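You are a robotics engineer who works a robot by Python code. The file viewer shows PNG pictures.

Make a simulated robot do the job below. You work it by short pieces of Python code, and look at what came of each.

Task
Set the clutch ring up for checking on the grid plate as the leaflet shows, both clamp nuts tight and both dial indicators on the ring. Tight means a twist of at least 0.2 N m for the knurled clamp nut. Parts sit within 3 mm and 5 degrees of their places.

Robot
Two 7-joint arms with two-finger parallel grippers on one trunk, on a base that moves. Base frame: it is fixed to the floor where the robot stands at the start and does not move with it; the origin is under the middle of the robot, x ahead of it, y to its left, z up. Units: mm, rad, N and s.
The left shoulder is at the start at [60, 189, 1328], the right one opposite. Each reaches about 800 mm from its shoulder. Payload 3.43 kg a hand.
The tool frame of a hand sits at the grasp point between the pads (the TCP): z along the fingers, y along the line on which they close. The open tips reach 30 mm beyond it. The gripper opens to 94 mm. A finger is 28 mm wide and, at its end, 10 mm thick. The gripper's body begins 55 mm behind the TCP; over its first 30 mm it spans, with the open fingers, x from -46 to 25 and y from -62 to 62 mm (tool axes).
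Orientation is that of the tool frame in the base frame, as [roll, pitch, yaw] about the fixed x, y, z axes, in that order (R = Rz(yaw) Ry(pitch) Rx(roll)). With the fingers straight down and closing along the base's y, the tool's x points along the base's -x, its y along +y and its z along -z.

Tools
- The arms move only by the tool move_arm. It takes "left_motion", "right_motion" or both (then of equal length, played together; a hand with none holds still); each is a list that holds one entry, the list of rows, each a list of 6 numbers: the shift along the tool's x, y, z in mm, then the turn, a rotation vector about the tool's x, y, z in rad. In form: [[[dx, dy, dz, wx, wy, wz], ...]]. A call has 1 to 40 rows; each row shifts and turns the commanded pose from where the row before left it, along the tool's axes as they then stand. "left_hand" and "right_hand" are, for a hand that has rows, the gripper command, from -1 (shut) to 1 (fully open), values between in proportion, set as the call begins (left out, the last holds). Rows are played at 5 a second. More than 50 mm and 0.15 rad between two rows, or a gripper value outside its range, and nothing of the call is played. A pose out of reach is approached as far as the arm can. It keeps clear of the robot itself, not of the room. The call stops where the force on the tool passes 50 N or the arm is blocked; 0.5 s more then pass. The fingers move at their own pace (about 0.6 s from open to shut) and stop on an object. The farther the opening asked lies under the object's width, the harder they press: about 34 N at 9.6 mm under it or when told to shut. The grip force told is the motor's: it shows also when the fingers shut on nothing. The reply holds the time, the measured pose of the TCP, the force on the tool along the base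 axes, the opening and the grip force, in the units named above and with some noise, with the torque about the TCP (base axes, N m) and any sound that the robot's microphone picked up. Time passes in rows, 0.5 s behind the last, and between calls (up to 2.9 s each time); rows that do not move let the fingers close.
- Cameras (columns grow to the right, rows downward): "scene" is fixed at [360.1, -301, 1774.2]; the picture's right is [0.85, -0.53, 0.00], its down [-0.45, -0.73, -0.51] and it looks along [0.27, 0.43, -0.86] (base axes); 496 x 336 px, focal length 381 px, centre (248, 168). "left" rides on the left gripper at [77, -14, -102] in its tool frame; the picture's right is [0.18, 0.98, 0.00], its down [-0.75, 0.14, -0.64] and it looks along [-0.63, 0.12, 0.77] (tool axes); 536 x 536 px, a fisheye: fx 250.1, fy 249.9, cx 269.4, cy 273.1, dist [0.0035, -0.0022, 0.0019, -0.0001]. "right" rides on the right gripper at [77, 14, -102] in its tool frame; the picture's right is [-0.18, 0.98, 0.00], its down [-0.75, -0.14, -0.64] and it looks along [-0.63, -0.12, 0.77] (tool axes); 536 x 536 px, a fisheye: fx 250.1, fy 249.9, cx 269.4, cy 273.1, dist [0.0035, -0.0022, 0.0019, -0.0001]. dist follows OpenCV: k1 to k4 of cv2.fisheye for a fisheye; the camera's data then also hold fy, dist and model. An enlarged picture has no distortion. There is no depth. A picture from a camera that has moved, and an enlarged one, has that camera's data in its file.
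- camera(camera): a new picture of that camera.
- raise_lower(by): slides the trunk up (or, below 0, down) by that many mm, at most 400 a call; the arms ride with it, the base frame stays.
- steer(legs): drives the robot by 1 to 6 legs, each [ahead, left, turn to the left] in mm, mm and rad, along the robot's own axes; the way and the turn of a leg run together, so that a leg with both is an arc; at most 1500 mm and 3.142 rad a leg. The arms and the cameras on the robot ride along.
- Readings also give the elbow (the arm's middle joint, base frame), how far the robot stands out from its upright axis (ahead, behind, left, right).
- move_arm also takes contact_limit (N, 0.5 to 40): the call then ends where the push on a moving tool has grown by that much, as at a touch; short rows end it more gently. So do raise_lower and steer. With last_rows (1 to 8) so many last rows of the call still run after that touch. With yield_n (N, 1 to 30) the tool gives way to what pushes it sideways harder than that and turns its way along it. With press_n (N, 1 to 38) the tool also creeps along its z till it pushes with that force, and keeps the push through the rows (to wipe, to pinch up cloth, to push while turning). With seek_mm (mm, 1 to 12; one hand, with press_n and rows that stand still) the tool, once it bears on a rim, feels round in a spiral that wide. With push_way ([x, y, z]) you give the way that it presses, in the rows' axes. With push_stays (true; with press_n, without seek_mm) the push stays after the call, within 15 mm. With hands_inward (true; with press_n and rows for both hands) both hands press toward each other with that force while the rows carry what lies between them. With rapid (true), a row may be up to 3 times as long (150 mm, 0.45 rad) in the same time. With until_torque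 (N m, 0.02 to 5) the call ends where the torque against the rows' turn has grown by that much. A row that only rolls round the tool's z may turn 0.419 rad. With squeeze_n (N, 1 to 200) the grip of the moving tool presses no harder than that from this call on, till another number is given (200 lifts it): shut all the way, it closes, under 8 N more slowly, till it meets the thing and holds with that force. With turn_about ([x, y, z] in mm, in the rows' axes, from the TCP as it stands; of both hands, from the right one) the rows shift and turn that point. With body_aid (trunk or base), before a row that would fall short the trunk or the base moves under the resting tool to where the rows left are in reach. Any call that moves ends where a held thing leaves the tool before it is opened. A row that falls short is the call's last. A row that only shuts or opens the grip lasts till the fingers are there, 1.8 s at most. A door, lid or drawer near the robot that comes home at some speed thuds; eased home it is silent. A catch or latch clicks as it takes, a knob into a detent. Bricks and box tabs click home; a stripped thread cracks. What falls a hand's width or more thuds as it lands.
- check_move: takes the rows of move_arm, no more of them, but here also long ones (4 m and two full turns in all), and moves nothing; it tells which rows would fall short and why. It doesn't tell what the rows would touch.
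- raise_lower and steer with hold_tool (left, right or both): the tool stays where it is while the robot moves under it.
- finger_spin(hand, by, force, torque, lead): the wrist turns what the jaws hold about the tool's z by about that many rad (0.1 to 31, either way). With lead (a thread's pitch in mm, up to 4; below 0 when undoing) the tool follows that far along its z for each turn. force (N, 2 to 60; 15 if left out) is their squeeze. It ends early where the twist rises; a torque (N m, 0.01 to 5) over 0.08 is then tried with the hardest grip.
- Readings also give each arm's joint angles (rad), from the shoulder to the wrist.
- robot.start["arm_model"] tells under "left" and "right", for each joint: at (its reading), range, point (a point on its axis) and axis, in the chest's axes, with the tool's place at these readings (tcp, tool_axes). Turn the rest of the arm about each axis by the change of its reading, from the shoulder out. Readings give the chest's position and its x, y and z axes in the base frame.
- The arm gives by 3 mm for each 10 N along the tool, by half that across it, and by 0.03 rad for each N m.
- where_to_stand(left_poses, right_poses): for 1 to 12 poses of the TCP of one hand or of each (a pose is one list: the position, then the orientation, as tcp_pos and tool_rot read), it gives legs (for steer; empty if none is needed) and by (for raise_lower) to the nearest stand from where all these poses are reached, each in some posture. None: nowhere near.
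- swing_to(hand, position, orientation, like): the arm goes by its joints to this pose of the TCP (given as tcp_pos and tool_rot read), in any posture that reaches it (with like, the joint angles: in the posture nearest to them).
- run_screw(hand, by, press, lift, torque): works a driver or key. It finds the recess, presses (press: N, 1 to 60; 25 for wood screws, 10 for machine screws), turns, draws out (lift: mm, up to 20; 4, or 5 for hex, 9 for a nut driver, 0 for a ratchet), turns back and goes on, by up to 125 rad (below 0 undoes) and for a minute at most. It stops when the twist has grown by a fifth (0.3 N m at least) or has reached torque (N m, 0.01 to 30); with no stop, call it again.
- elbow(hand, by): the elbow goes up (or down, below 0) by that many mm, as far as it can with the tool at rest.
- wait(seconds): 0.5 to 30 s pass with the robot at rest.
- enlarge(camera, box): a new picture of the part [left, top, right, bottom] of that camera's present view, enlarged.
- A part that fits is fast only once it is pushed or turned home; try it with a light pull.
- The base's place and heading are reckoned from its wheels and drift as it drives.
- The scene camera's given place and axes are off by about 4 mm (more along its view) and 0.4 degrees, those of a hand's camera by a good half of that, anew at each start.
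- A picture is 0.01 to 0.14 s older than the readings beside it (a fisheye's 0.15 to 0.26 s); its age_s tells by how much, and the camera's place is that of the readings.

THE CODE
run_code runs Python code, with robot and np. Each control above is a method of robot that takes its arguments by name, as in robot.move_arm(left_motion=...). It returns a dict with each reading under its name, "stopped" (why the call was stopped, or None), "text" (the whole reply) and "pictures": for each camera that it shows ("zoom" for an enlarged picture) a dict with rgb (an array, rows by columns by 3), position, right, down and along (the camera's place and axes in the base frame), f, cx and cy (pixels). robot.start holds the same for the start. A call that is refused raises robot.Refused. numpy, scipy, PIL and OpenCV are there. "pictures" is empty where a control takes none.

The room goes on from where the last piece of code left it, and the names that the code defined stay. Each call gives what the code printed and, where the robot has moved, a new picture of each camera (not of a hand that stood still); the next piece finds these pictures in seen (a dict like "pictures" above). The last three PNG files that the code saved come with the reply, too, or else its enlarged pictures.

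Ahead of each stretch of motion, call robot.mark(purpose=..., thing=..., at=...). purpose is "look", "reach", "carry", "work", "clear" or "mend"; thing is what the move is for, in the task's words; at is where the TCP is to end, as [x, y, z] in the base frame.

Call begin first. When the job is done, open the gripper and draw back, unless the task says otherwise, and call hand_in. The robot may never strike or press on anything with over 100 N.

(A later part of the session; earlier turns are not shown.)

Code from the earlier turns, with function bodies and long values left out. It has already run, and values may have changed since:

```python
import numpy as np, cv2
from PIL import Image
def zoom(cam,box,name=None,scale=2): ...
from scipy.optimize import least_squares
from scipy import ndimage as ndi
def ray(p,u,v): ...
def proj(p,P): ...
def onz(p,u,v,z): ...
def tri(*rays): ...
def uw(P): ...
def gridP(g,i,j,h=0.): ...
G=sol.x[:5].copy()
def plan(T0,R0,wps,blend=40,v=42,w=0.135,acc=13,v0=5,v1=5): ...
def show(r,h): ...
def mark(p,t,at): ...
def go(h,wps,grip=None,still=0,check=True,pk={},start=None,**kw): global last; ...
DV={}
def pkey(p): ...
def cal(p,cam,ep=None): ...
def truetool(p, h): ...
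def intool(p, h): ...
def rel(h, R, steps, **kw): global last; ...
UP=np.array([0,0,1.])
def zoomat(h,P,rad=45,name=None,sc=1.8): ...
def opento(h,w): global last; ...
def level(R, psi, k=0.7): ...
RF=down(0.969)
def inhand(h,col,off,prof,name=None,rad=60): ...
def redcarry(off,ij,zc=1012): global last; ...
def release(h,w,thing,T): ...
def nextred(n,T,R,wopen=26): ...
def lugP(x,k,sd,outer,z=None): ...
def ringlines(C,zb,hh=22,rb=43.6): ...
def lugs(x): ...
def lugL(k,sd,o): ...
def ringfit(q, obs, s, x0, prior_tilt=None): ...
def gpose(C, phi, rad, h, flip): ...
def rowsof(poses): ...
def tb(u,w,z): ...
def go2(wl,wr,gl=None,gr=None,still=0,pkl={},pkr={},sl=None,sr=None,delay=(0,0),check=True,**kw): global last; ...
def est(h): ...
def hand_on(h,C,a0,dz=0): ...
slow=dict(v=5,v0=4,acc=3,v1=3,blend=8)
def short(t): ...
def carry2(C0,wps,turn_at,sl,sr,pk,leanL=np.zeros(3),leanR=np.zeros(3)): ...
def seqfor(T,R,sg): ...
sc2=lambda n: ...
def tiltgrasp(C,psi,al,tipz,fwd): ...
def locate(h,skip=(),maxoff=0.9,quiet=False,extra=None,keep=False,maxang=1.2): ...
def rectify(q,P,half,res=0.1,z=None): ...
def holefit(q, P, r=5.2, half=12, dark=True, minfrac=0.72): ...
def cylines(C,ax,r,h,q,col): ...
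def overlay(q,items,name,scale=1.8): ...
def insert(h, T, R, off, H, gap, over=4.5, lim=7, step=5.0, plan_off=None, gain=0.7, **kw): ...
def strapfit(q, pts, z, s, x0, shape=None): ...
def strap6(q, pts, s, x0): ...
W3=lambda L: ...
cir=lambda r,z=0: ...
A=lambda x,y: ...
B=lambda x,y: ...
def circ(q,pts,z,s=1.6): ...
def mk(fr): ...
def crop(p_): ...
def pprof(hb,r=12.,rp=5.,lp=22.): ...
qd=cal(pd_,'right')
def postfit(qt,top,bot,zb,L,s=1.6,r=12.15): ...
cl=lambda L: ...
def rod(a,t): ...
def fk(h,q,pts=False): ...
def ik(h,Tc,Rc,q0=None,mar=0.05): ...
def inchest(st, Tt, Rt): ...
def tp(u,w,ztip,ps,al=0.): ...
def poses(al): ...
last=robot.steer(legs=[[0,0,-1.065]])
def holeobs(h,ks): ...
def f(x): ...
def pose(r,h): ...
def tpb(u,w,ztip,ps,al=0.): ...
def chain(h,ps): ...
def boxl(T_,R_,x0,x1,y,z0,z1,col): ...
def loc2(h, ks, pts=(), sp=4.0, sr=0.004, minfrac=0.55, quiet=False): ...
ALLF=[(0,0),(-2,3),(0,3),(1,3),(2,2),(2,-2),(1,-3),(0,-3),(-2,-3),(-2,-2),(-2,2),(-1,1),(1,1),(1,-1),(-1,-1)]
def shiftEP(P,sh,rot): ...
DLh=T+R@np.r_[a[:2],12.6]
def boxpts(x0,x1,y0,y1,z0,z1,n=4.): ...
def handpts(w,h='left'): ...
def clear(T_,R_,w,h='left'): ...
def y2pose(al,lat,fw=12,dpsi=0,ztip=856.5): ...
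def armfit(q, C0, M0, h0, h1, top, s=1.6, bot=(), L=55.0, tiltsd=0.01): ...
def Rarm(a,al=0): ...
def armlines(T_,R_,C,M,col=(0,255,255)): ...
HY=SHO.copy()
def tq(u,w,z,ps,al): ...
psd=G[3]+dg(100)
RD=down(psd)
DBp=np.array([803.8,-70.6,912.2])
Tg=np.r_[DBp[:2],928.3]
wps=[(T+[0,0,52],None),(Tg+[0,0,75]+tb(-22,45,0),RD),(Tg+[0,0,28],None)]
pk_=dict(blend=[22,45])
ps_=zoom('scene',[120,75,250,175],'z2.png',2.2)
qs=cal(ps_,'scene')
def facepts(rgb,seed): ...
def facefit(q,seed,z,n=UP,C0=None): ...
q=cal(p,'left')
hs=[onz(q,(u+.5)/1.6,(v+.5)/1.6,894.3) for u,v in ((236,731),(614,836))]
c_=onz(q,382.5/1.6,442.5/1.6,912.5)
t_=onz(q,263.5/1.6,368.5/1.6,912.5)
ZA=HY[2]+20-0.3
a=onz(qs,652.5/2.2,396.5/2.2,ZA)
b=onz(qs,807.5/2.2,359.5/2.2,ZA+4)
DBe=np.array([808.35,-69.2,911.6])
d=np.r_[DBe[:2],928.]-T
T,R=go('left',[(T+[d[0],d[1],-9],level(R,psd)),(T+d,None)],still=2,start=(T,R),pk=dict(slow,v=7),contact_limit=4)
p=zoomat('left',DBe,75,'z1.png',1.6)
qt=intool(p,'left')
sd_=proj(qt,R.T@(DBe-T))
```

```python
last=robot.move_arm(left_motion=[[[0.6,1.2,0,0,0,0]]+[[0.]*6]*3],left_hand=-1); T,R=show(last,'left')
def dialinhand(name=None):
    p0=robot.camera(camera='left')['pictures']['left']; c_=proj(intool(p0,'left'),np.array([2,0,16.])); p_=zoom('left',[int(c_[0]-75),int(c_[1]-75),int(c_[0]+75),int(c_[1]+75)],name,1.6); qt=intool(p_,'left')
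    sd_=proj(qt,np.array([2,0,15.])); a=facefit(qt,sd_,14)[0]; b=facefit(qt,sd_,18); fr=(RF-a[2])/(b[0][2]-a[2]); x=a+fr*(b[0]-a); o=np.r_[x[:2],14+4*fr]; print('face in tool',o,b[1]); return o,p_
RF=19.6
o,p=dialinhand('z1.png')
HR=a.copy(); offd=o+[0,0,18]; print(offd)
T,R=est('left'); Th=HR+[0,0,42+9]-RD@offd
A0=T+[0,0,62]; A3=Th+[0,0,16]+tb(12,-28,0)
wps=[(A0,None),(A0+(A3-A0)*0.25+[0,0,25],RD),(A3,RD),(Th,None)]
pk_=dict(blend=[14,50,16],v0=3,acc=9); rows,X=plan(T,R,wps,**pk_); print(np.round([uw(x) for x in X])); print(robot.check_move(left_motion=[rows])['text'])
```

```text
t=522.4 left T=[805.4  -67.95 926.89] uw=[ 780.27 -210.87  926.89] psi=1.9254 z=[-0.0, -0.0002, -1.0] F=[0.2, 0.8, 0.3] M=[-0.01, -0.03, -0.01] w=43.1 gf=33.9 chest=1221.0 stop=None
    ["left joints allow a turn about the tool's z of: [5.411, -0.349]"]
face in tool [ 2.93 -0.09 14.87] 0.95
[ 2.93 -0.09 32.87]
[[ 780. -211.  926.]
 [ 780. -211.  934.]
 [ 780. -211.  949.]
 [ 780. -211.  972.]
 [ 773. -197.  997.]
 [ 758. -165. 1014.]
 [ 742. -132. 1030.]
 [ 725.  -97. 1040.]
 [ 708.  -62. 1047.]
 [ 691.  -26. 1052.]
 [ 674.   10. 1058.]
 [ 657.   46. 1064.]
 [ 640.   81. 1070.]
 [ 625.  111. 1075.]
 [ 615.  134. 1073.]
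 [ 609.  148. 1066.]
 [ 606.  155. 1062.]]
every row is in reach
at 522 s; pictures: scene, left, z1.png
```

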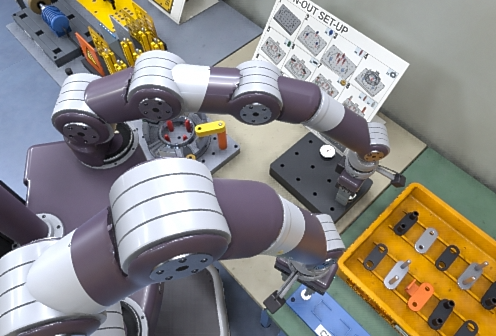

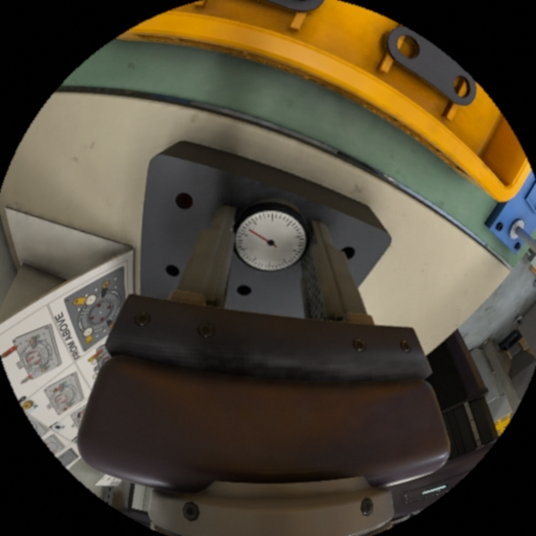

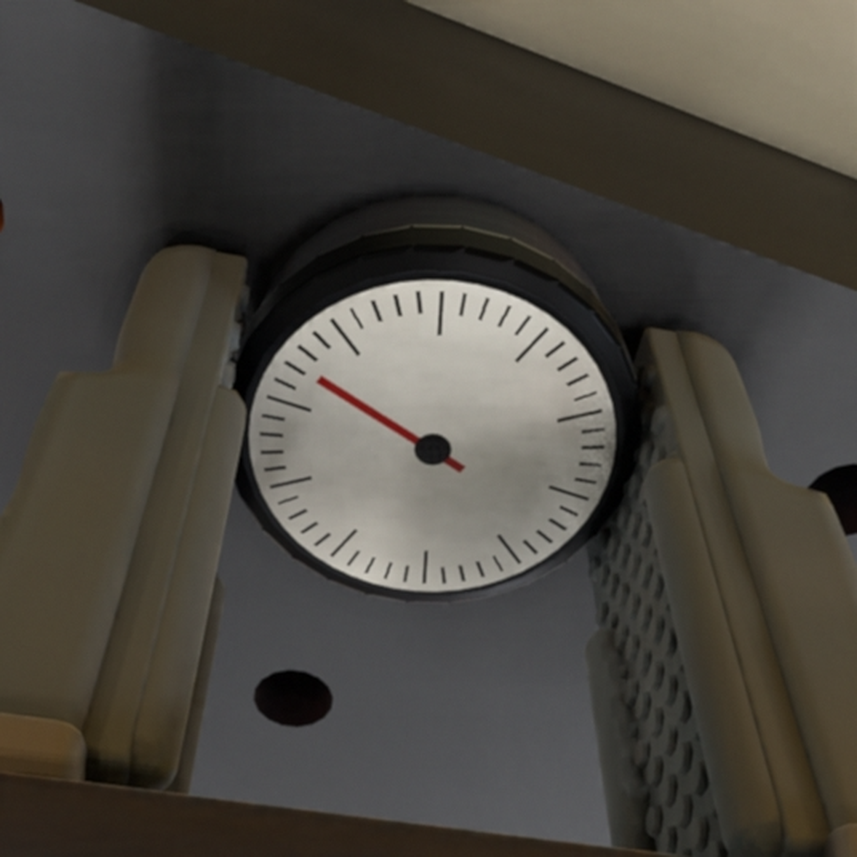

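```python
for up in (68,65,62):
    A0=T+[0,0,up]; wps=[(A0,None),(A0+(A3-A0)*0.25+[0,0,22],RD),(A3,RD),(Th,None)]
    rows,X=plan(T,R,wps,**pk_); tx=robot.check_move(left_motion=[rows])['text']; print(up,short(tx))
    if 'every row' in tx: break
mark('carry','dial indicator',HR-RD@offd)
T,R=go('left',wps,still=3,start=(T,R),pk=pk_); print(last['left_joint angles'])
Te=(T+pose(last,'left')[0])/2
T,R=loc2('left',ALLF); o,p=dialinhand('z1.png'); print('body bottom rel hole',T+R@(o+[0,0,18])-HR,'tracking',Th-Te)
c=proj(cal(robot.camera(camera='scene')['pictures']['scene'],'scene'),HR+[0,0,10]); ps_=zoom('scene',[int(c[0]-42),int(c[1]-28),int(c[0]+42),int(c[1]+28)],'z2.png',2); qs=cal(ps_,'scene')
pr_=zoomat('right',HR+[0,0,10],45,'z3.png',1.6)
```

```text
68 ok
t=526.3 left T=[ 565.86  263.41 1064.4 ] uw=[ 603.85  157.98 1064.4 ] psi=1.9252 z=[-0.0013, -0.0008, -1.0] F=[0.6, -0.6, -1.0] M=[0.01, -0.02, -0.02] w=43.1 gf=34.1 chest=1224.2 stop=None
    ["left joints allow a turn about the tool's z of: [4.712, -1.222]"]
[0.517, -0.199, 0.691, 2.241, 0.0, 0.41, 1.794]
holes [(-2, 3), (1, -3), (0, -3), (-2, -3), (-2, -2)] res [0.   0.02 0.02 0.   0.  ] shift [-0.21  0.39 -1.11] rot [ 1.01  0.43 -1.54] sd [0.85 0.61 0.19] T [ 565.65  263.8  1063.29] z [-0.0017, 0.0002, -1.0] psi 1.9237
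face in tool [ 2.85 -0.06 15.06] 0.8
body bottom rel hole [-2.52  2.87 52.49] tracking [ 2.36 -2.36 -2.08]
at 526 s; pictures: scene, left, z1.png, z2.png, z3.png
```

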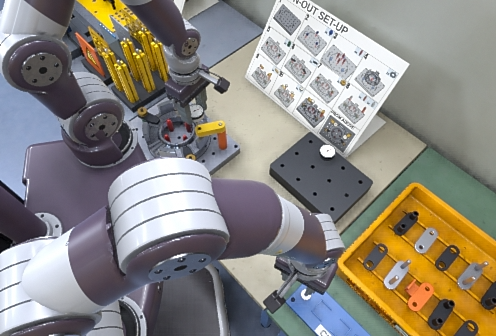

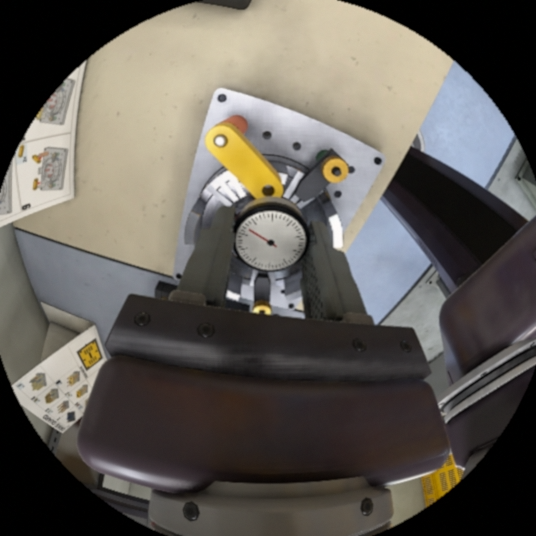

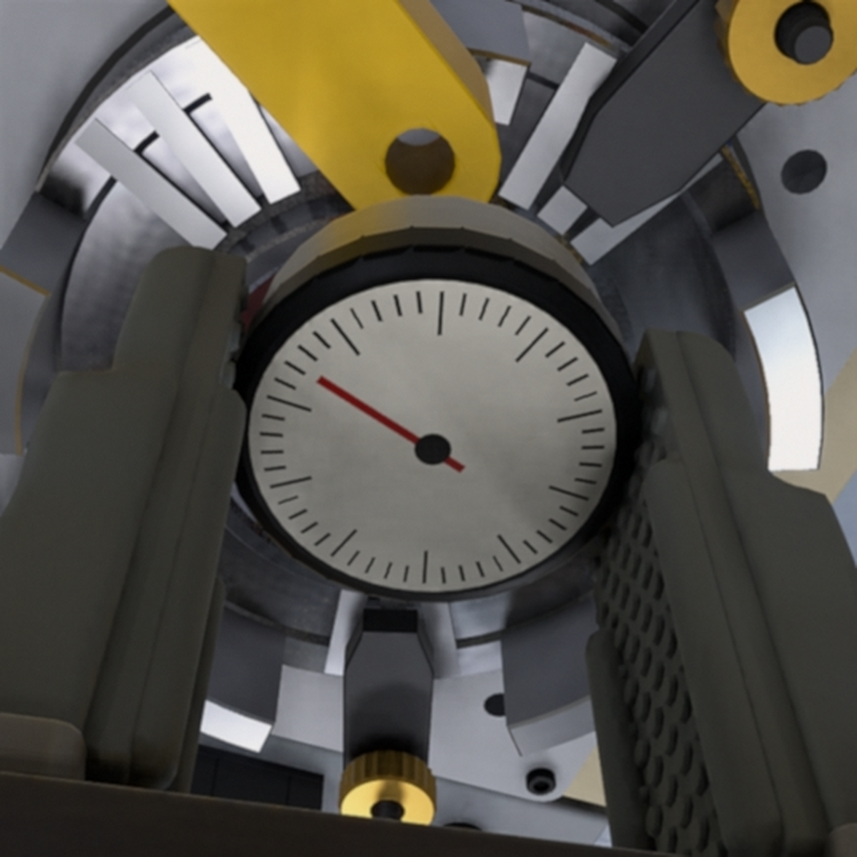

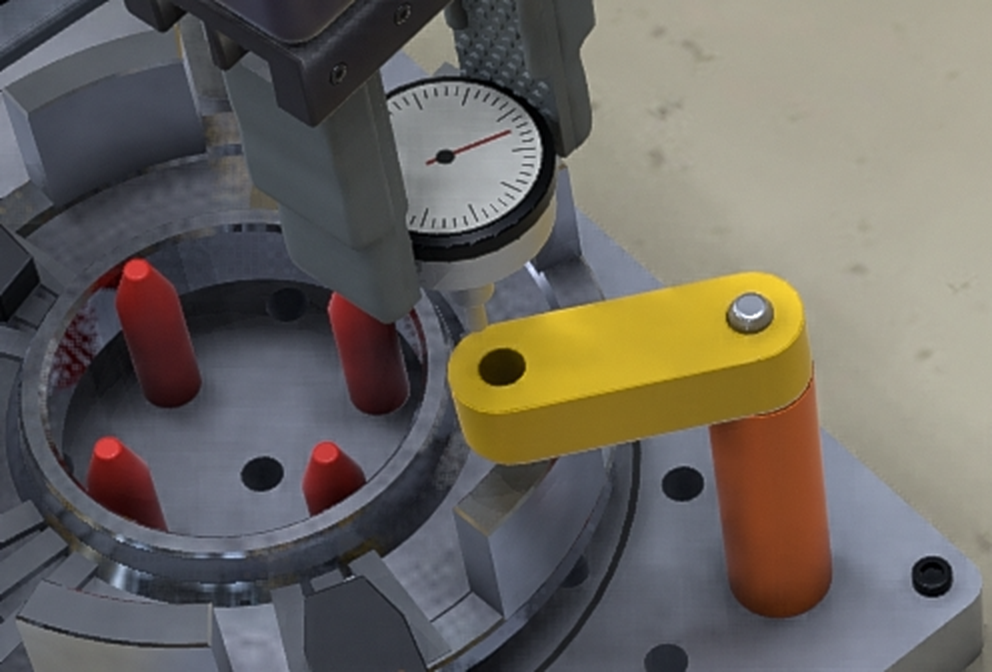

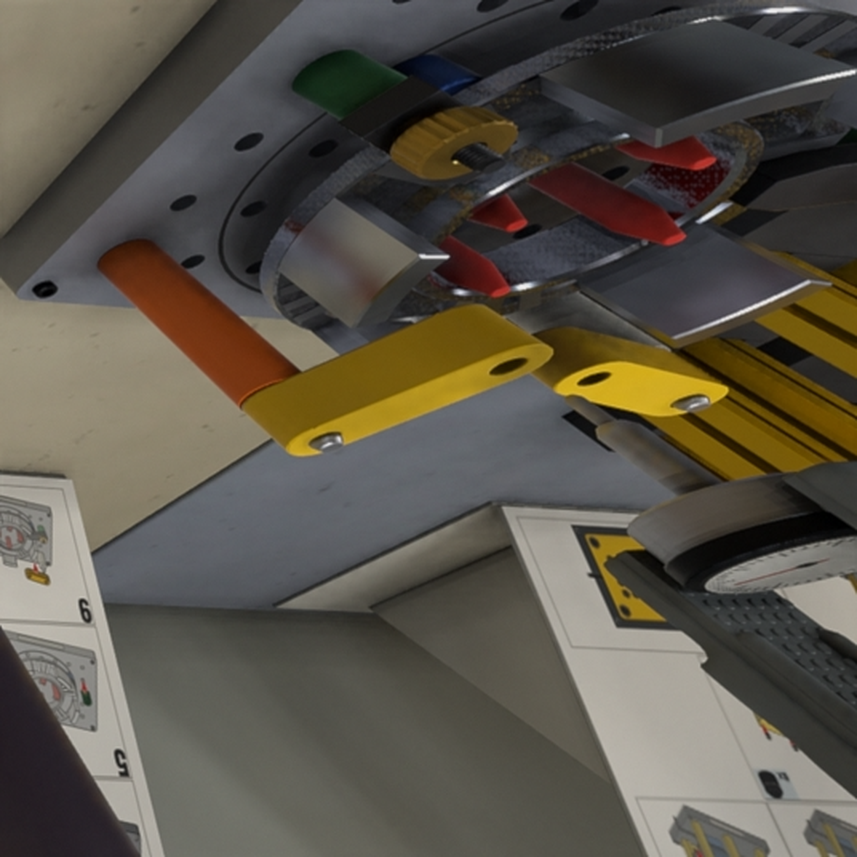

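```python
Tr_,Rr_=loc2('right',[(-2,-3),(0,-3),(1,-3),(-2,-2),(2,-2)]); pr_=zoomat('right',HR+[0,0,10],45); qrr=cal(pr_,'right'); qr=cal(p,'left')
Hh,e=tri(ray(qr,420.5/1.6,161.5/1.6),ray(qs,502.5/2,367.5/2)); print('hole',Hh-HR,e)
Fc,e=tri(ray(qr,432.5/1.6,449.5/1.6),ray(qs,445.5/2,156.5/2)); print('face',R.T@(Fc-T),e,Fc-Hh)
ax=-R[:,2]; Bd=T+R@(o+[0,0,18])
its=[(Bd,ax,[(5,0),(5,-25),(4,-26)],(255,0,0)),(Bd,ax,[(2,-26),(2,-42)],(255,0,255)),(Bd,ax,[(21,0),(21,12),(22,12),(22,17)],(0,255,0)),(Hh,UP,[(5.2,0),(5.2,0.01)],(0,255,255))]
overlay(qrr,its,'z3.png',3.2); Image.open('z3.png').crop((850,550,1714,1250)).save('z3.png'); overlay(qs,its,'z2.png',4); Image.open('z2.png').crop((650,100,1350,900)).save('z2.png')
```

```text
holes [(-2, -3), (0, -3), (1, -3), (-2, -2), (2, -2)] res [0.03 0.07 0.08 0.01 0.05] shift [-2.45  3.09  2.24] rot [-2.65 -1.29 -2.39] sd [0.64 0.81 0.58] T [ 542.15 -194.97 1048.99] z [0.0071, -0.0022, -1.0] psi 0.4667
hole [ 0.46  0.46 -1.05] [np.float64(0.04980332100440383), np.float64(0.049803321004521325)]
face [ 3.26 -0.15 14.62] [np.float64(0.06240945567279861), np.float64(0.06240945567283782)] [-2.73  2.06 71.98]
at 526 s; pictures: z3.png, z2.png
```

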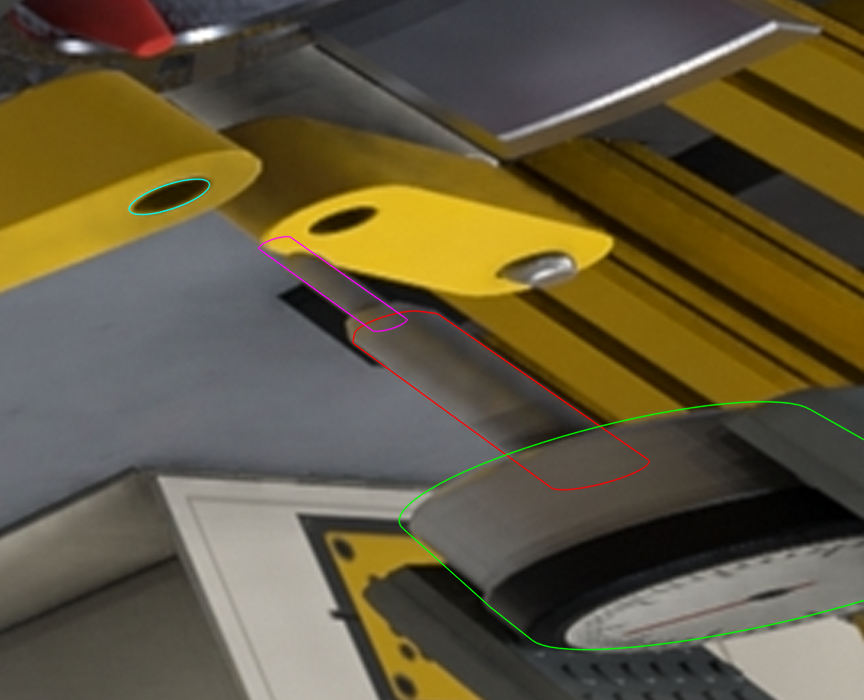

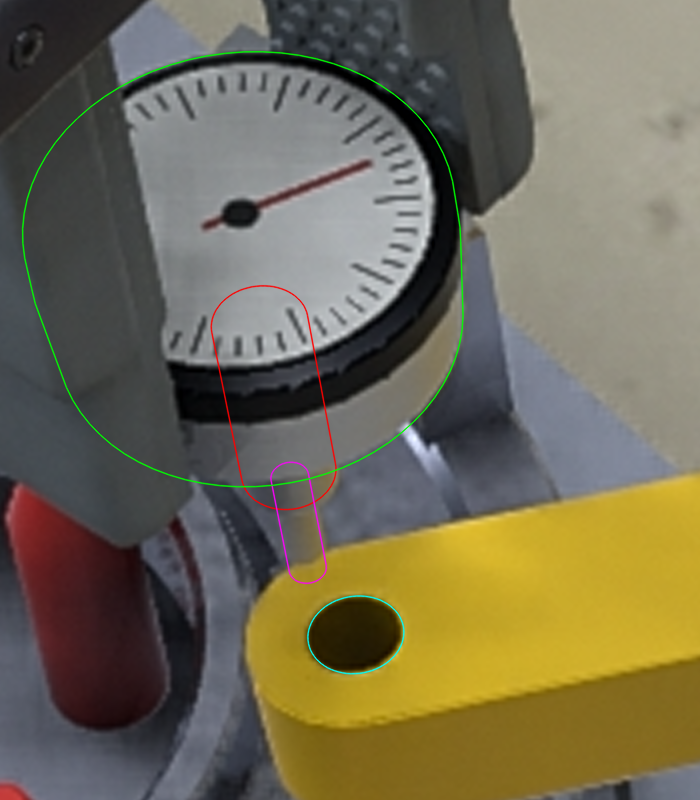

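```python
offd=np.array([3.0,-0.1,32.9]); HR=Hh.copy()
def stemerr(T,R,H): return T+R@(offd+[0,0,27])-H
d=-stemerr(T,R,HR); print(d); lat=d[:2]-0.3*(Th-Te)[:2]; dz=d[2]+4
rel('left',R,[[lat[0]*.6,lat[1]*.6,-3],[lat[0]*.4,lat[1]*.4,-4.5]]+[[0,0,(dz+10)/3]]*3+[[0,0,-2.5],[0,0,0],[0,0,0]],contact_limit=4)
T,R=loc2('left',ALLF); e=stemerr(T,R,HR); print('stem end rel hole',e)
ps_=zoom('scene',[int(c[0]-42),int(c[1]-28),int(c[0]+42),int(c[1]+28)],'z2.png',2); qs=cal(ps_,'scene')
pr_=zoomat('right',HR+[0,0,10],45,'z3.png',1.6)
```

```text
[  2.94  -2.29 -26.7 ]
t=528.8 left T=[ 570.4   261.68 1041.24] uw=[ 608.    155.46 1041.24] psi=1.9256 z=[-0.0003, -0.001, -1.0] F=[0.2, 0.3, -0.5] M=[0.02, 0.01, -0.02] w=43.1 gf=33.8 chest=1226.5 stop=None
    ["left joints allow a turn about the tool's z of: [4.712, -1.047]"]
holes [(-2, 3), (1, -3), (0, -3), (-2, -3), (-2, -2)] res [0.01 0.02 0.   0.02 0.  ] shift [-1.27  0.51 -0.76] rot [ 0.93  1.31 -1.83] sd [0.74 0.56 0.21] T [ 569.14  262.19 1040.48] z [-0.0016, -0.0001, -1.0] psi 1.9238
stem end rel hole [0.55 0.66 3.89]
at 529 s; pictures: scene, left, z2.png, z3.png
```

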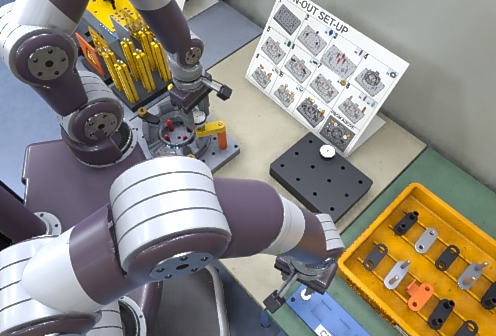

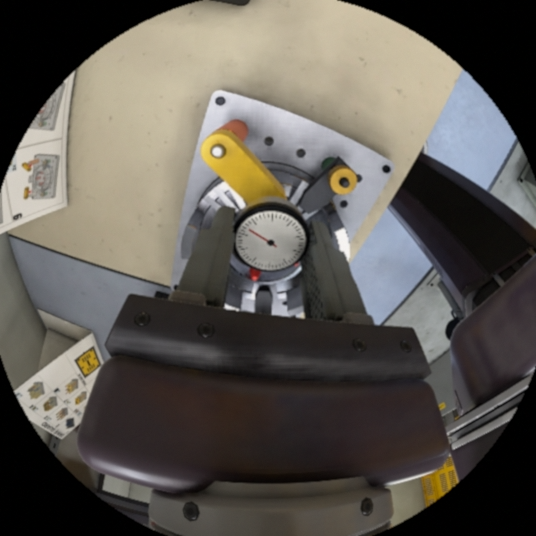

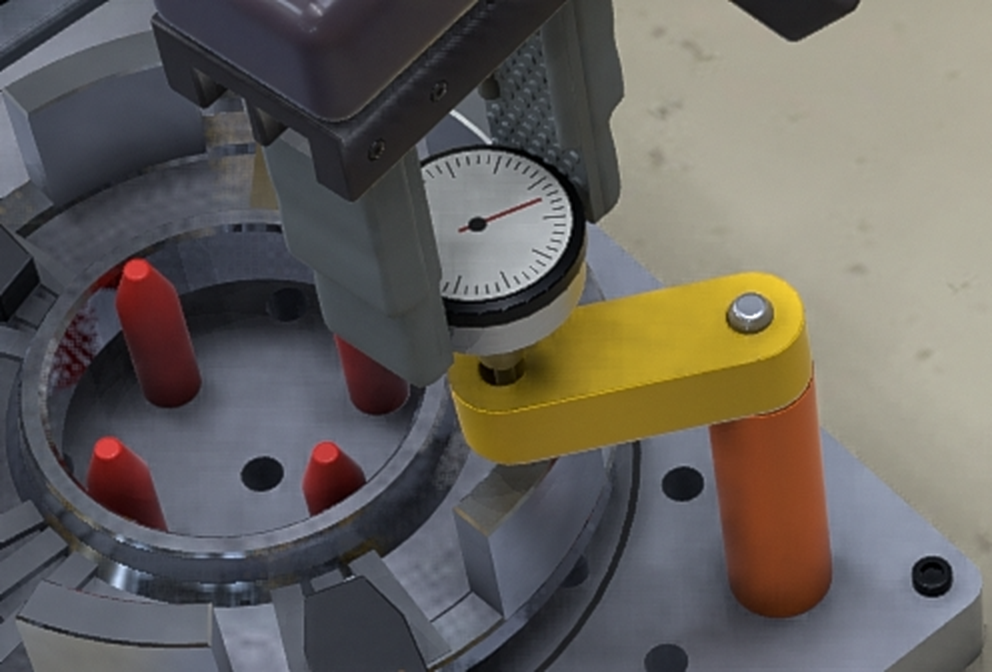

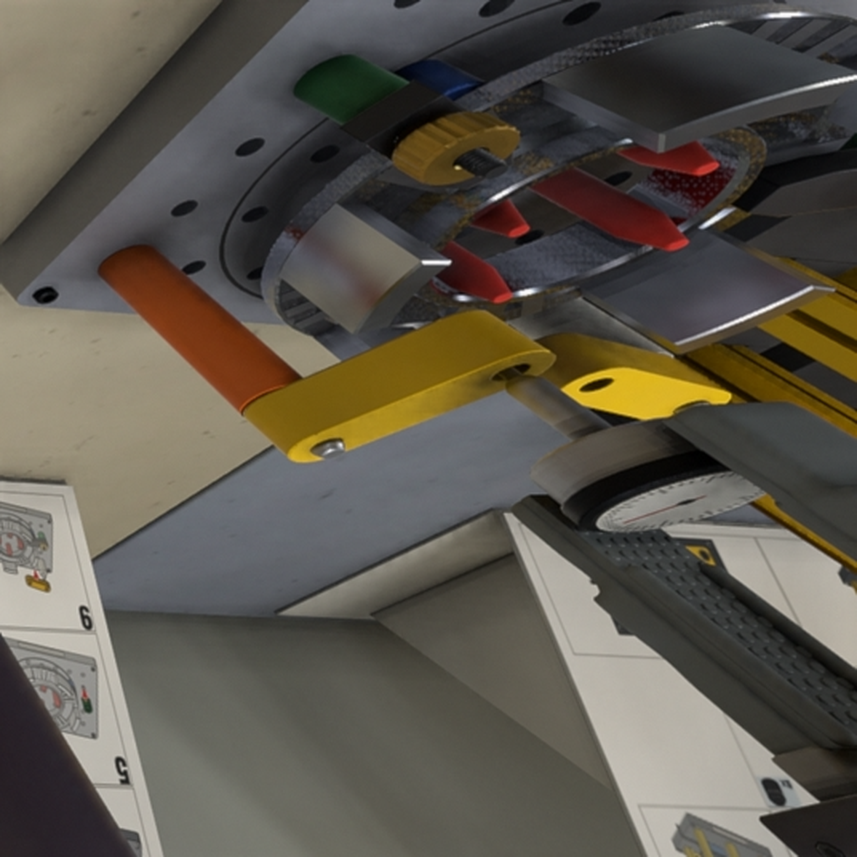

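```python
rel('left',R,[[-0.35,-0.45,-1.5],[0,0,-2],[0,0,-2.5],[0,0,-3.5],[0,0,-5],[0,0,-5],[0,0,-5],[0,0,-3.5],[0,0,-2.5],[0,0,-1.5],[0,0,-1.5]],contact_limit=4)
T,R=loc2('left',ALLF); e=T+R@offd-HR; print('body bottom rel arm top',e)
ps_=zoom('scene',[int(c[0]-42),int(c[1]-28),int(c[0]+42),int(c[1]+28)],'z2.png',2); qs=cal(ps_,'scene')
pr_=zoomat('right',HR+[0,0,10],45,'z3.png',1.6)
```

```text
t=531.5 left T=[ 569.68  260.37 1011.19] uw=[ 607.05  154.3  1011.19] psi=1.9262 z=[0.0001, -0.0001, -1.0] F=[1.2, 1.0, -0.4] M=[0.0, -0.05, 0.0] w=43.1 gf=33.9 chest=1229.0 stop=stopped in row 11 (left hand): the force on the tool changed by as much as was asked; the commanded pose now lies on the row's line, as far along as the tool got
    ["left joints allow a turn about the tool's z of: [6.283, -1.047]", "stopped in row 11 (left hand): the force on the tool changed by as much as was asked; the commanded pose now lies on the row's line, as far along as the tool got"]
holes [(1, -3), (0, -3), (-2, -2), (-1, 1)] res [0.01 0.01 0.01 0.  ] shift [-1.3   0.17 -0.31] rot [-0.05  0.79 -2.68] sd [0.61 0.69 0.21] T [ 568.38  260.54 1010.88] z [-0.0007, -0.0001, -1.0] psi 1.9236
body bottom rel arm top [-0.14 -0.99  1.29]
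at 531 s; pictures: scene, left, z2.png, z3.png
```

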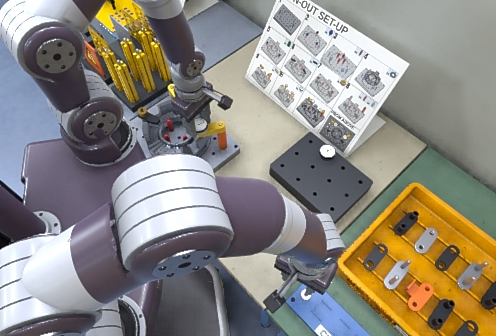

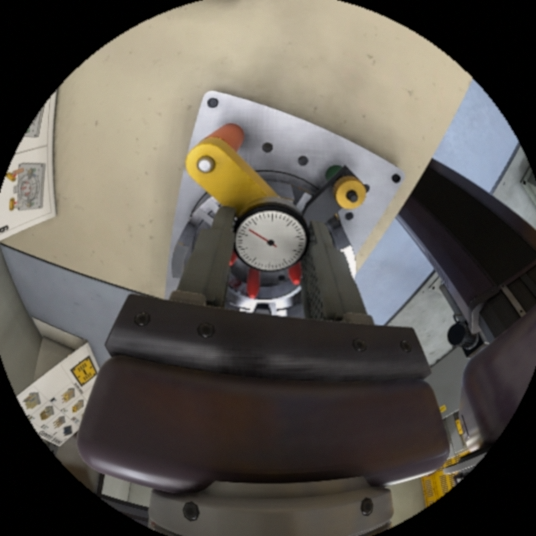

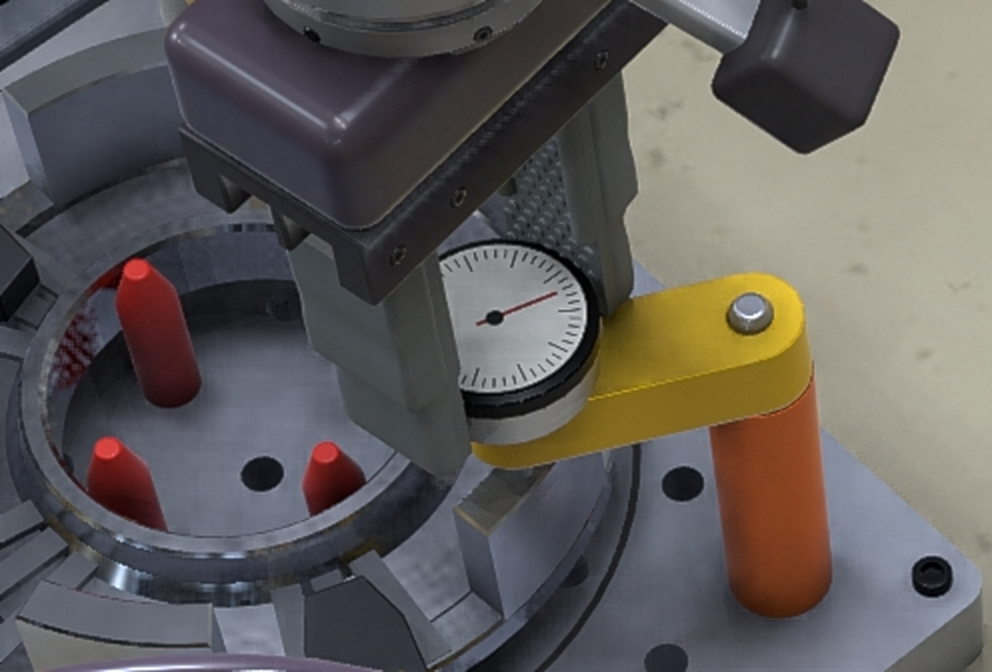

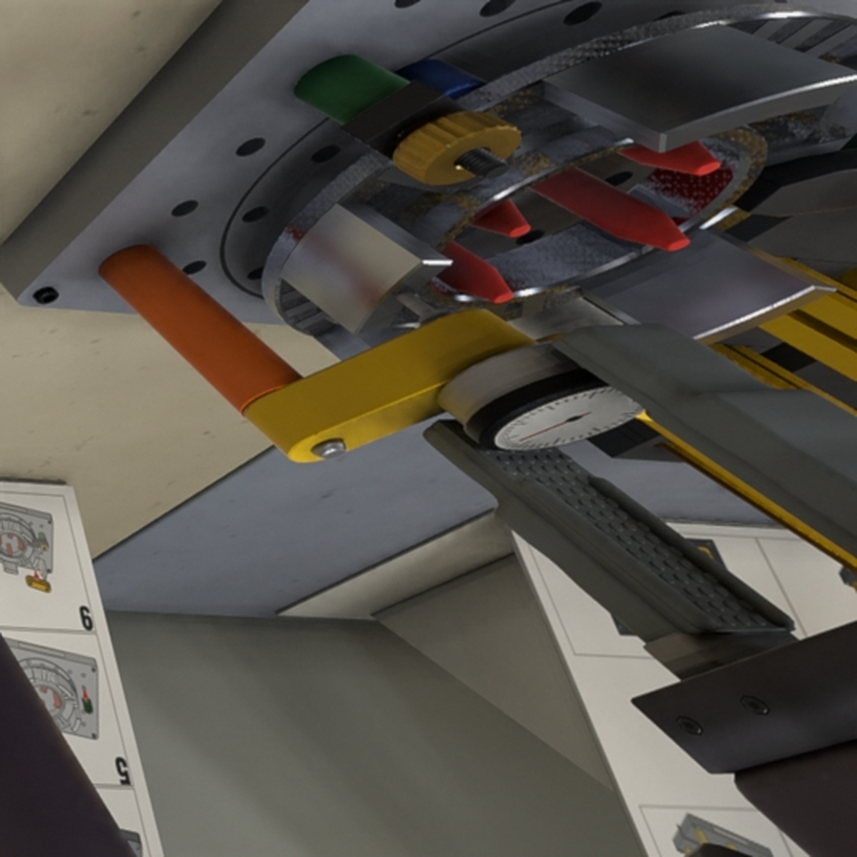

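```python
mark('clear','dial indicator',T+[0,0,45])
T,R=opento('left',60)
T,R=loc2('left',ALLF)
DAp=np.array([836.6,53.4,912.]); Tg=np.r_[DAp[:2],928.]
wps=[(T+[0,0,44],None),(Tg+[0,0,78]+tb(-36,40,0),RD),(Tg+[0,0,28],None)]
pk_=dict(blend=[18,45]); rows,X=plan(T,R,wps,**pk_); print(np.round([uw(x) for x in X])); print(clear(Tg,RD,60))
mark('reach','dial indicator',Tg)
T,R=go('left',wps,still=3,start=(T,R),pk=pk_); print(last['left_joint angles'])
p=zoomat('left',DAp,62,'z1.png',1.6); q=cal(p,'left'); T,R=truetool(p,'left')
for z in (910,912,914): print(z,facefit(q,proj(q,DAp),z))
pr_=zoomat('right',HR+[0,0,-25],45,'z3.png',2.2)
ps_=zoom('scene',[int(c[0]-42),int(c[1]-28),int(c[0]+42),int(c[1]+28)],'z2.png',2); qs=cal(ps_,'scene')
```

```text
t=532.0 left T=[ 569.39  259.97 1011.42] uw=[ 606.7   153.96 1011.42] psi=1.9262 z=[-0.0007, -0.0001, -1.0] F=[-0.4, -0.2, 0.2] M=[-0.02, 0.02, 0.01] w=60.3 gf=0.1 chest=1229.1 stop=None
    ["left joints allow a turn about the tool's z of: [6.283, -1.047]"]
holes [(1, -3), (0, -3), (-2, -2), (-1, 1)] res [0.   0.   0.01 0.01] shift [-1.27  0.23 -0.52] rot [-0.81  0.46 -2.37] sd [0.61 0.69 0.21] T [ 568.12  260.2  1010.91] z [-0.0011, -0.0009, -1.0] psi 1.9239
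[[ 605.  154. 1011.]
 [ 605.  154. 1022.]
 [ 607.  153. 1046.]
 [ 630.  127. 1049.]
 [ 657.   97. 1042.]
 [ 685.   66. 1035.]
 [ 713.   36. 1027.]
 [ 740.    5. 1020.]
 [ 768.  -25. 1013.]
 [ 794.  -55. 1000.]
 [ 815.  -78.  980.]
 [ 827.  -91.  964.]
 [ 833.  -97.  956.]]
(np.float64(35.472297044835074), np.float64(484.6134616787591), np.float64(898.0))
t=535.1 left T=[838.01  52.87 953.67] uw=[833.96 -97.84 953.67] psi=1.9272 z=[-0.002, 0.0027, -1.0] F=[-0.4, -0.3, -0.8] M=[0.03, -0.04, 0.04] w=60.3 gf=0.0 chest=1224.6 stop=None
    ["left joints allow a turn about the tool's z of: [5.236, -0.698]"]
[0.023, 0.984, 0.332, 1.009, -0.003, 0.817, 2.292]
910 (array([839.07,  55.07,  19.84]), 1.0)
912 (array([839.62,  54.11,  19.56]), 1.0)
914 (array([840.18,  53.14,  19.29]), 1.0)
at 535 s; pictures: scene, left, z1.png, z3.png, z2.png
```

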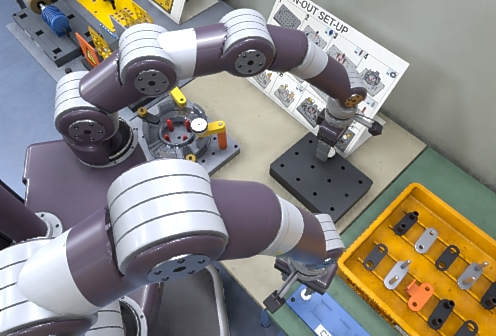

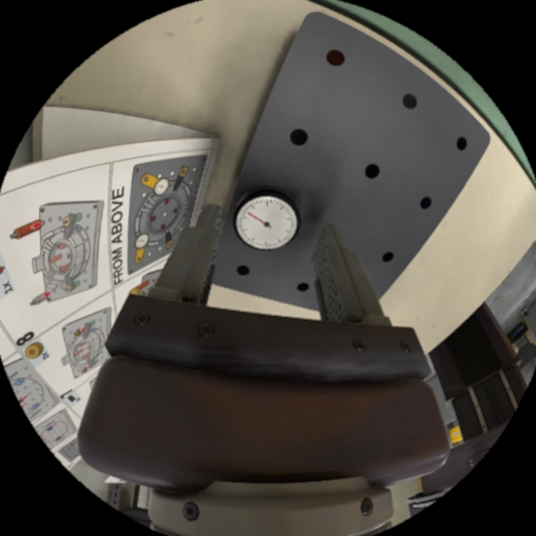

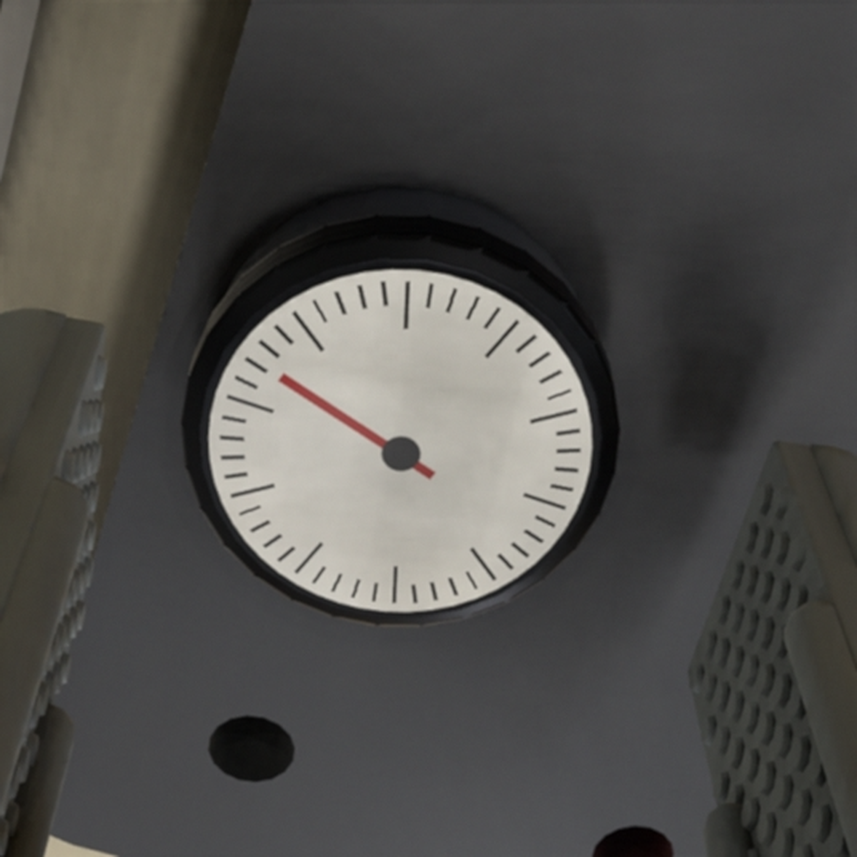

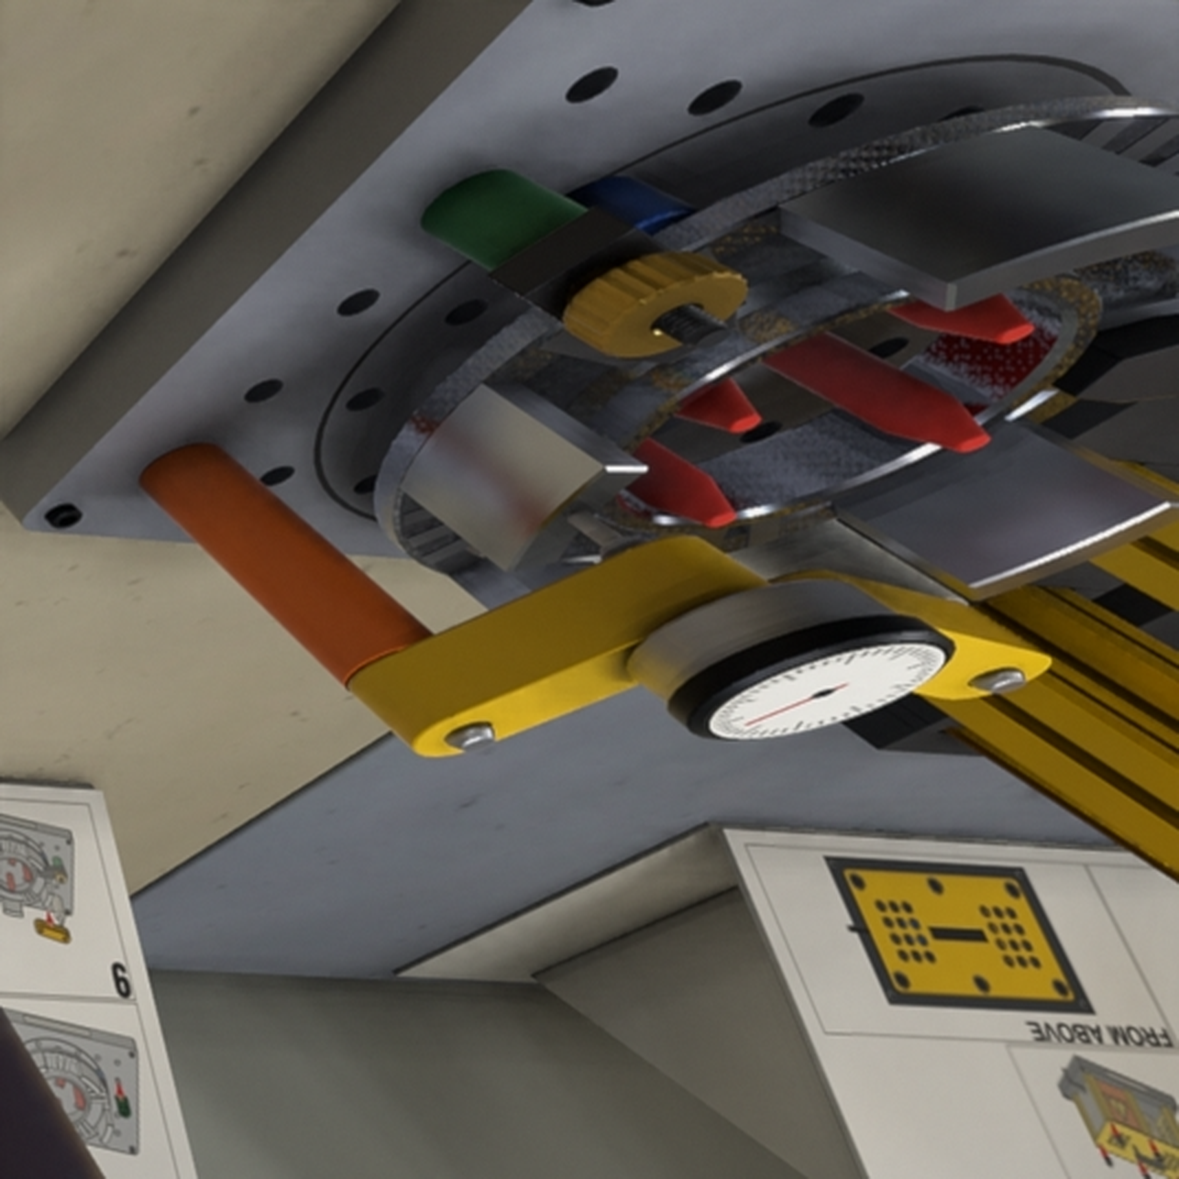

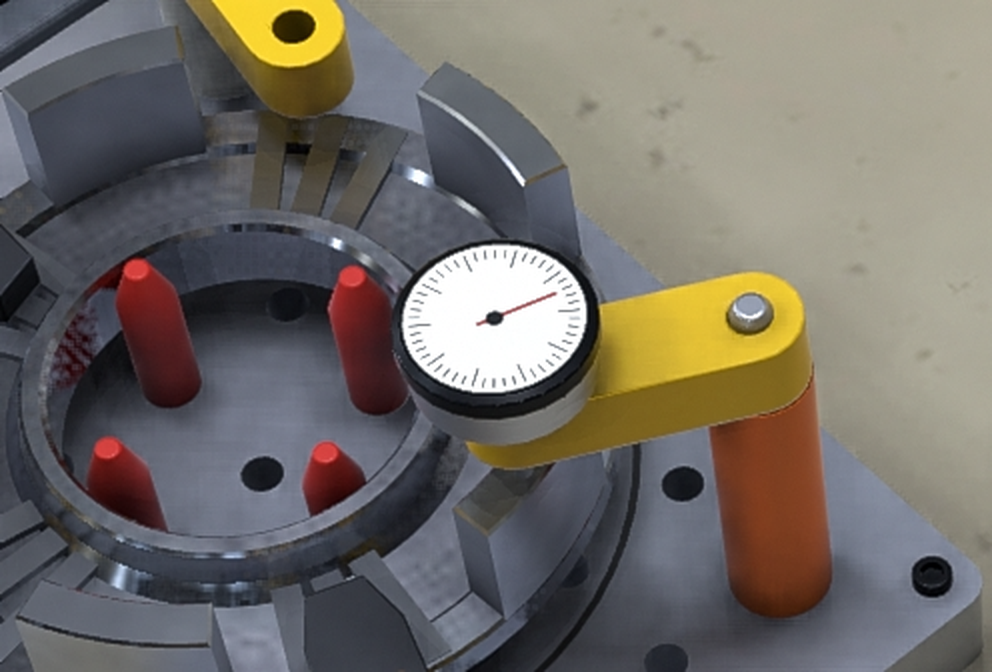

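```python
DAe=np.array([839.55,54.25,911.7]); d=np.r_[DAe[:2],928.]-T; d[:2]*=0.7
mark('reach','dial indicator',T+d)
T,R=go('left',[(T+[d[0],d[1],-9],level(R,psd)),(T+d,None)],still=2,start=(T,R),pk=dict(slow,v=7),contact_limit=4)
o,p=dialinhand()
last=robot.move_arm(left_motion=[[[0.,float(np.clip(0.7*o[1],-3,3)),0,0,0,0]]+[[0.]*6]*3],left_hand=-1); T,R=show(last,'left')
o,p=dialinhand('z1.png'); offd=o+[0,0,18]
HLd=onz(qs,293.5/2,26/2,943.6); print('left hole',uw(HLd),uw(DLh))
T,R=est('left'); Th=HLd+[0,0,42+9]-RD@offd
A0=T+[0,0,70]; A3=Th+[0,0,20]+tb(22,-30,0)
wps=[(A0,None),(A0+(A3-A0)*0.25+[0,0,30]+tb(12,0,0),RD),(A3,RD),(Th,None)]
pk_=dict(blend=[14,50,22],v0=3,acc=9); rows,X=plan(T,R,wps,**pk_); print(np.round([np.r_[uw(x),clear(x,RD,44)[:2],np.linalg.norm(uw(x)[:2]-[655,125]),np.linalg.norm(uw(x)[:2]-[607,152])] for x in X])); print(robot.check_move(left_motion=[rows])['text'])
```

```text
t=536.8 left T=[840.13  54.77 929.26] uw=[836.39 -96.34 929.26] psi=1.9271 z=[-0.0013, 0.0031, -1.0] F=[0.3, 0.6, 0.2] M=[-0.03, 0.0, 0.01] w=60.3 gf=0.1 chest=1224.6 stop=None
    ["left joints allow a turn about the tool's z of: [5.236, -0.698]"]
face in tool [ 1.17  0.19 17.01] 1.0
t=538.0 left T=[839.84  55.66 929.08] uw=[836.25 -95.41 929.08] psi=1.9263 z=[0.0009, -0.0013, -1.0] F=[-0.4, -0.7, -0.3] M=[0.0, -0.01, -0.03] w=43.3 gf=33.9 chest=1224.6 stop=None
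    ["left joints allow a turn about the tool's z of: [5.236, -0.698]"]
face in tool [ 1.21 -0.07 16.85] 0.97
left hole [647.01 285.64 943.6 ] [647.57 286.78 944.42]
[[ 836.  -95.  929.   39.  484.  285.  337.]
 [ 836.  -95.  936.   43.  485.  285.  337.]
 [ 836.  -95.  952.   52.  489.  285.  337.]
 [ 836.  -95.  978.   64.  489.  285.  337.]
 [ 832.  -82. 1005.   82.  476.  272.  324.]
 [ 820.  -46. 1022.  101.  440.  237.  291.]
 [ 805.   -9. 1036.  120.  403.  202.  256.]
 [ 788.   28. 1042.  139.  365.  165.  219.]
 [ 769.   65. 1044.  156.  326.  129.  184.]
 [ 749.  102. 1045.  173.  287.   97.  151.]
 [ 730.  139. 1046.  190.  249.   76.  124.]
 [ 711.  176. 1047.  207.  212.   76.  107.]
 [ 692.  213. 1048.  225.  176.   95.  104.]
 [ 675.  245. 1049.  239.  147.  121.  115.]
 [ 661.  267. 1042.  248.  125.  142.  127.]
 [ 652.  280. 1034.  252.  109.  155.  136.]
 [ 647.  287. 1029.  254.  101.  162.  141.]]
every row is in reach
at 538 s; pictures: scene, left, z1.png
```

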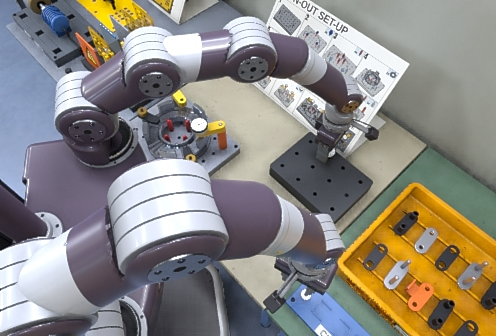

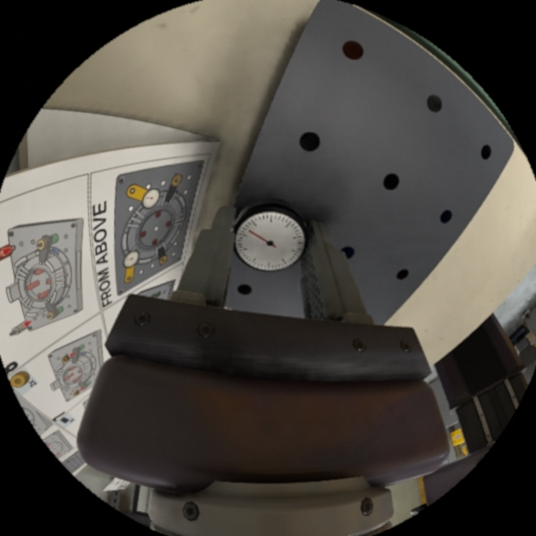

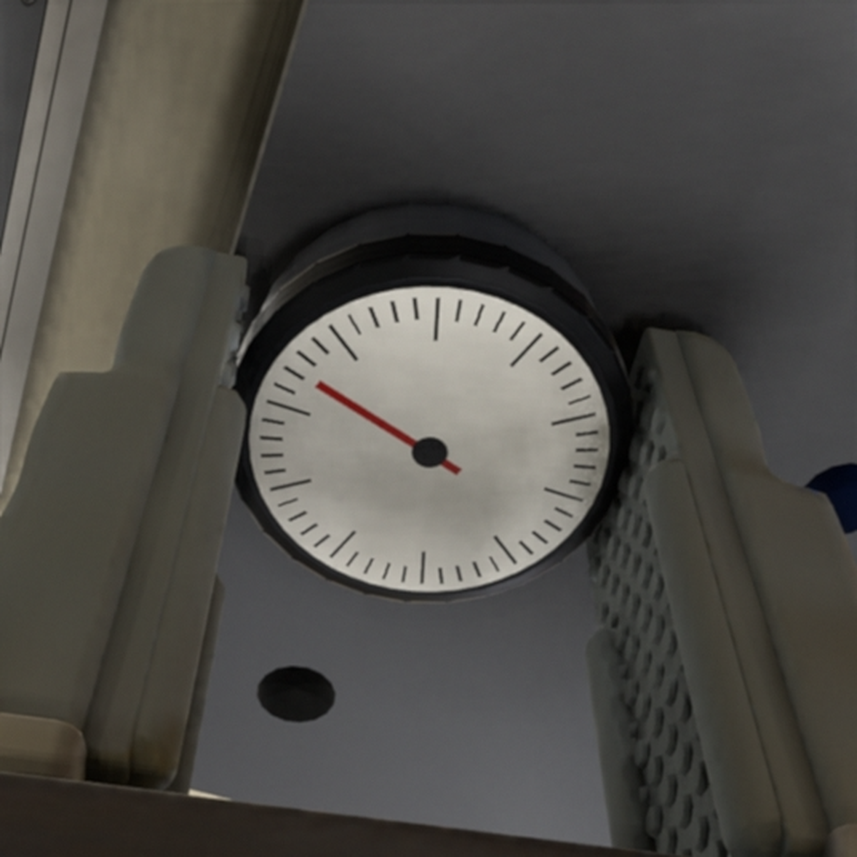

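```python
mark('carry','dial indicator',HLd-RD@offd)
T,R=go('left',wps,still=3,start=(T,R),pk=pk_); print(last['left_joint angles'])
Te=(T+pose(last,'left')[0])/2
T,R=loc2('left',ALLF); o,p=dialinhand('z1.png'); print('body bottom rel hole',T+R@(o+[0,0,18])-HLd,'tracking',Th-Te)
c=proj(cal(robot.camera(camera='scene')['pictures']['scene'],'scene'),HLd+[0,0,10]); ps_=zoom('scene',[int(c[0]-42),int(c[1]-28),int(c[0]+42),int(c[1]+28)],'z2.png',2); qs=cal(ps_,'scene')
Tr_,Rr_=loc2('right',[(-2,-3),(0,-3),(1,-3),(-2,-2),(2,-2)]); pr_=zoomat('right',HLd+[0,0,10],45,'z3.png',1.6)
```

```text
t=541.9 left T=[ 585.62  397.55 1026.59] uw=[ 647.27  286.42 1026.59] psi=1.9266 z=[0.0022, -0.0003, -1.0] F=[0.3, -0.2, -0.2] M=[-0.02, 0.03, 0.0] w=43.3 gf=34.0 chest=1219.1 stop=None
    ["left joints allow a turn about the tool's z of: [4.189, -1.571]"]
[1.0, 0.068, 0.689, 1.993, 0.003, 0.389, 1.307]
holes [(0, 0), (-2, 3), (2, -2), (1, -3), (-2, -3)] res [0.02 0.01 0.01 0.03 0.03] shift [-1.41 -0.29  0.8 ] rot [ 0.08  1.18 -2.  ] sd [0.4  0.44 0.17] T [ 584.22  397.25 1027.4 ] z [0.001, -0.0002, -1.0] psi 1.9247
face in tool [ 1.06 -0.06 17.17] 0.94
body bottom rel hole [-0.83 -0.46 48.62] tracking [-0.02  0.53  3.11]
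holes [(-2, -3), (0, -3), (1, -3), (-2, -2), (2, -2)] res [0.05 0.08 0.07 0.02 0.05] shift [-2.56  3.07  2.23] rot [-2.7  -1.46 -2.51] sd [0.64 0.81 0.58] T [ 542.22 -194.62 1049.05] z [0.007, -0.0025, -1.0] psi 0.4666
at 542 s; pictures: scene, left, z1.png, z2.png, z3.png
```

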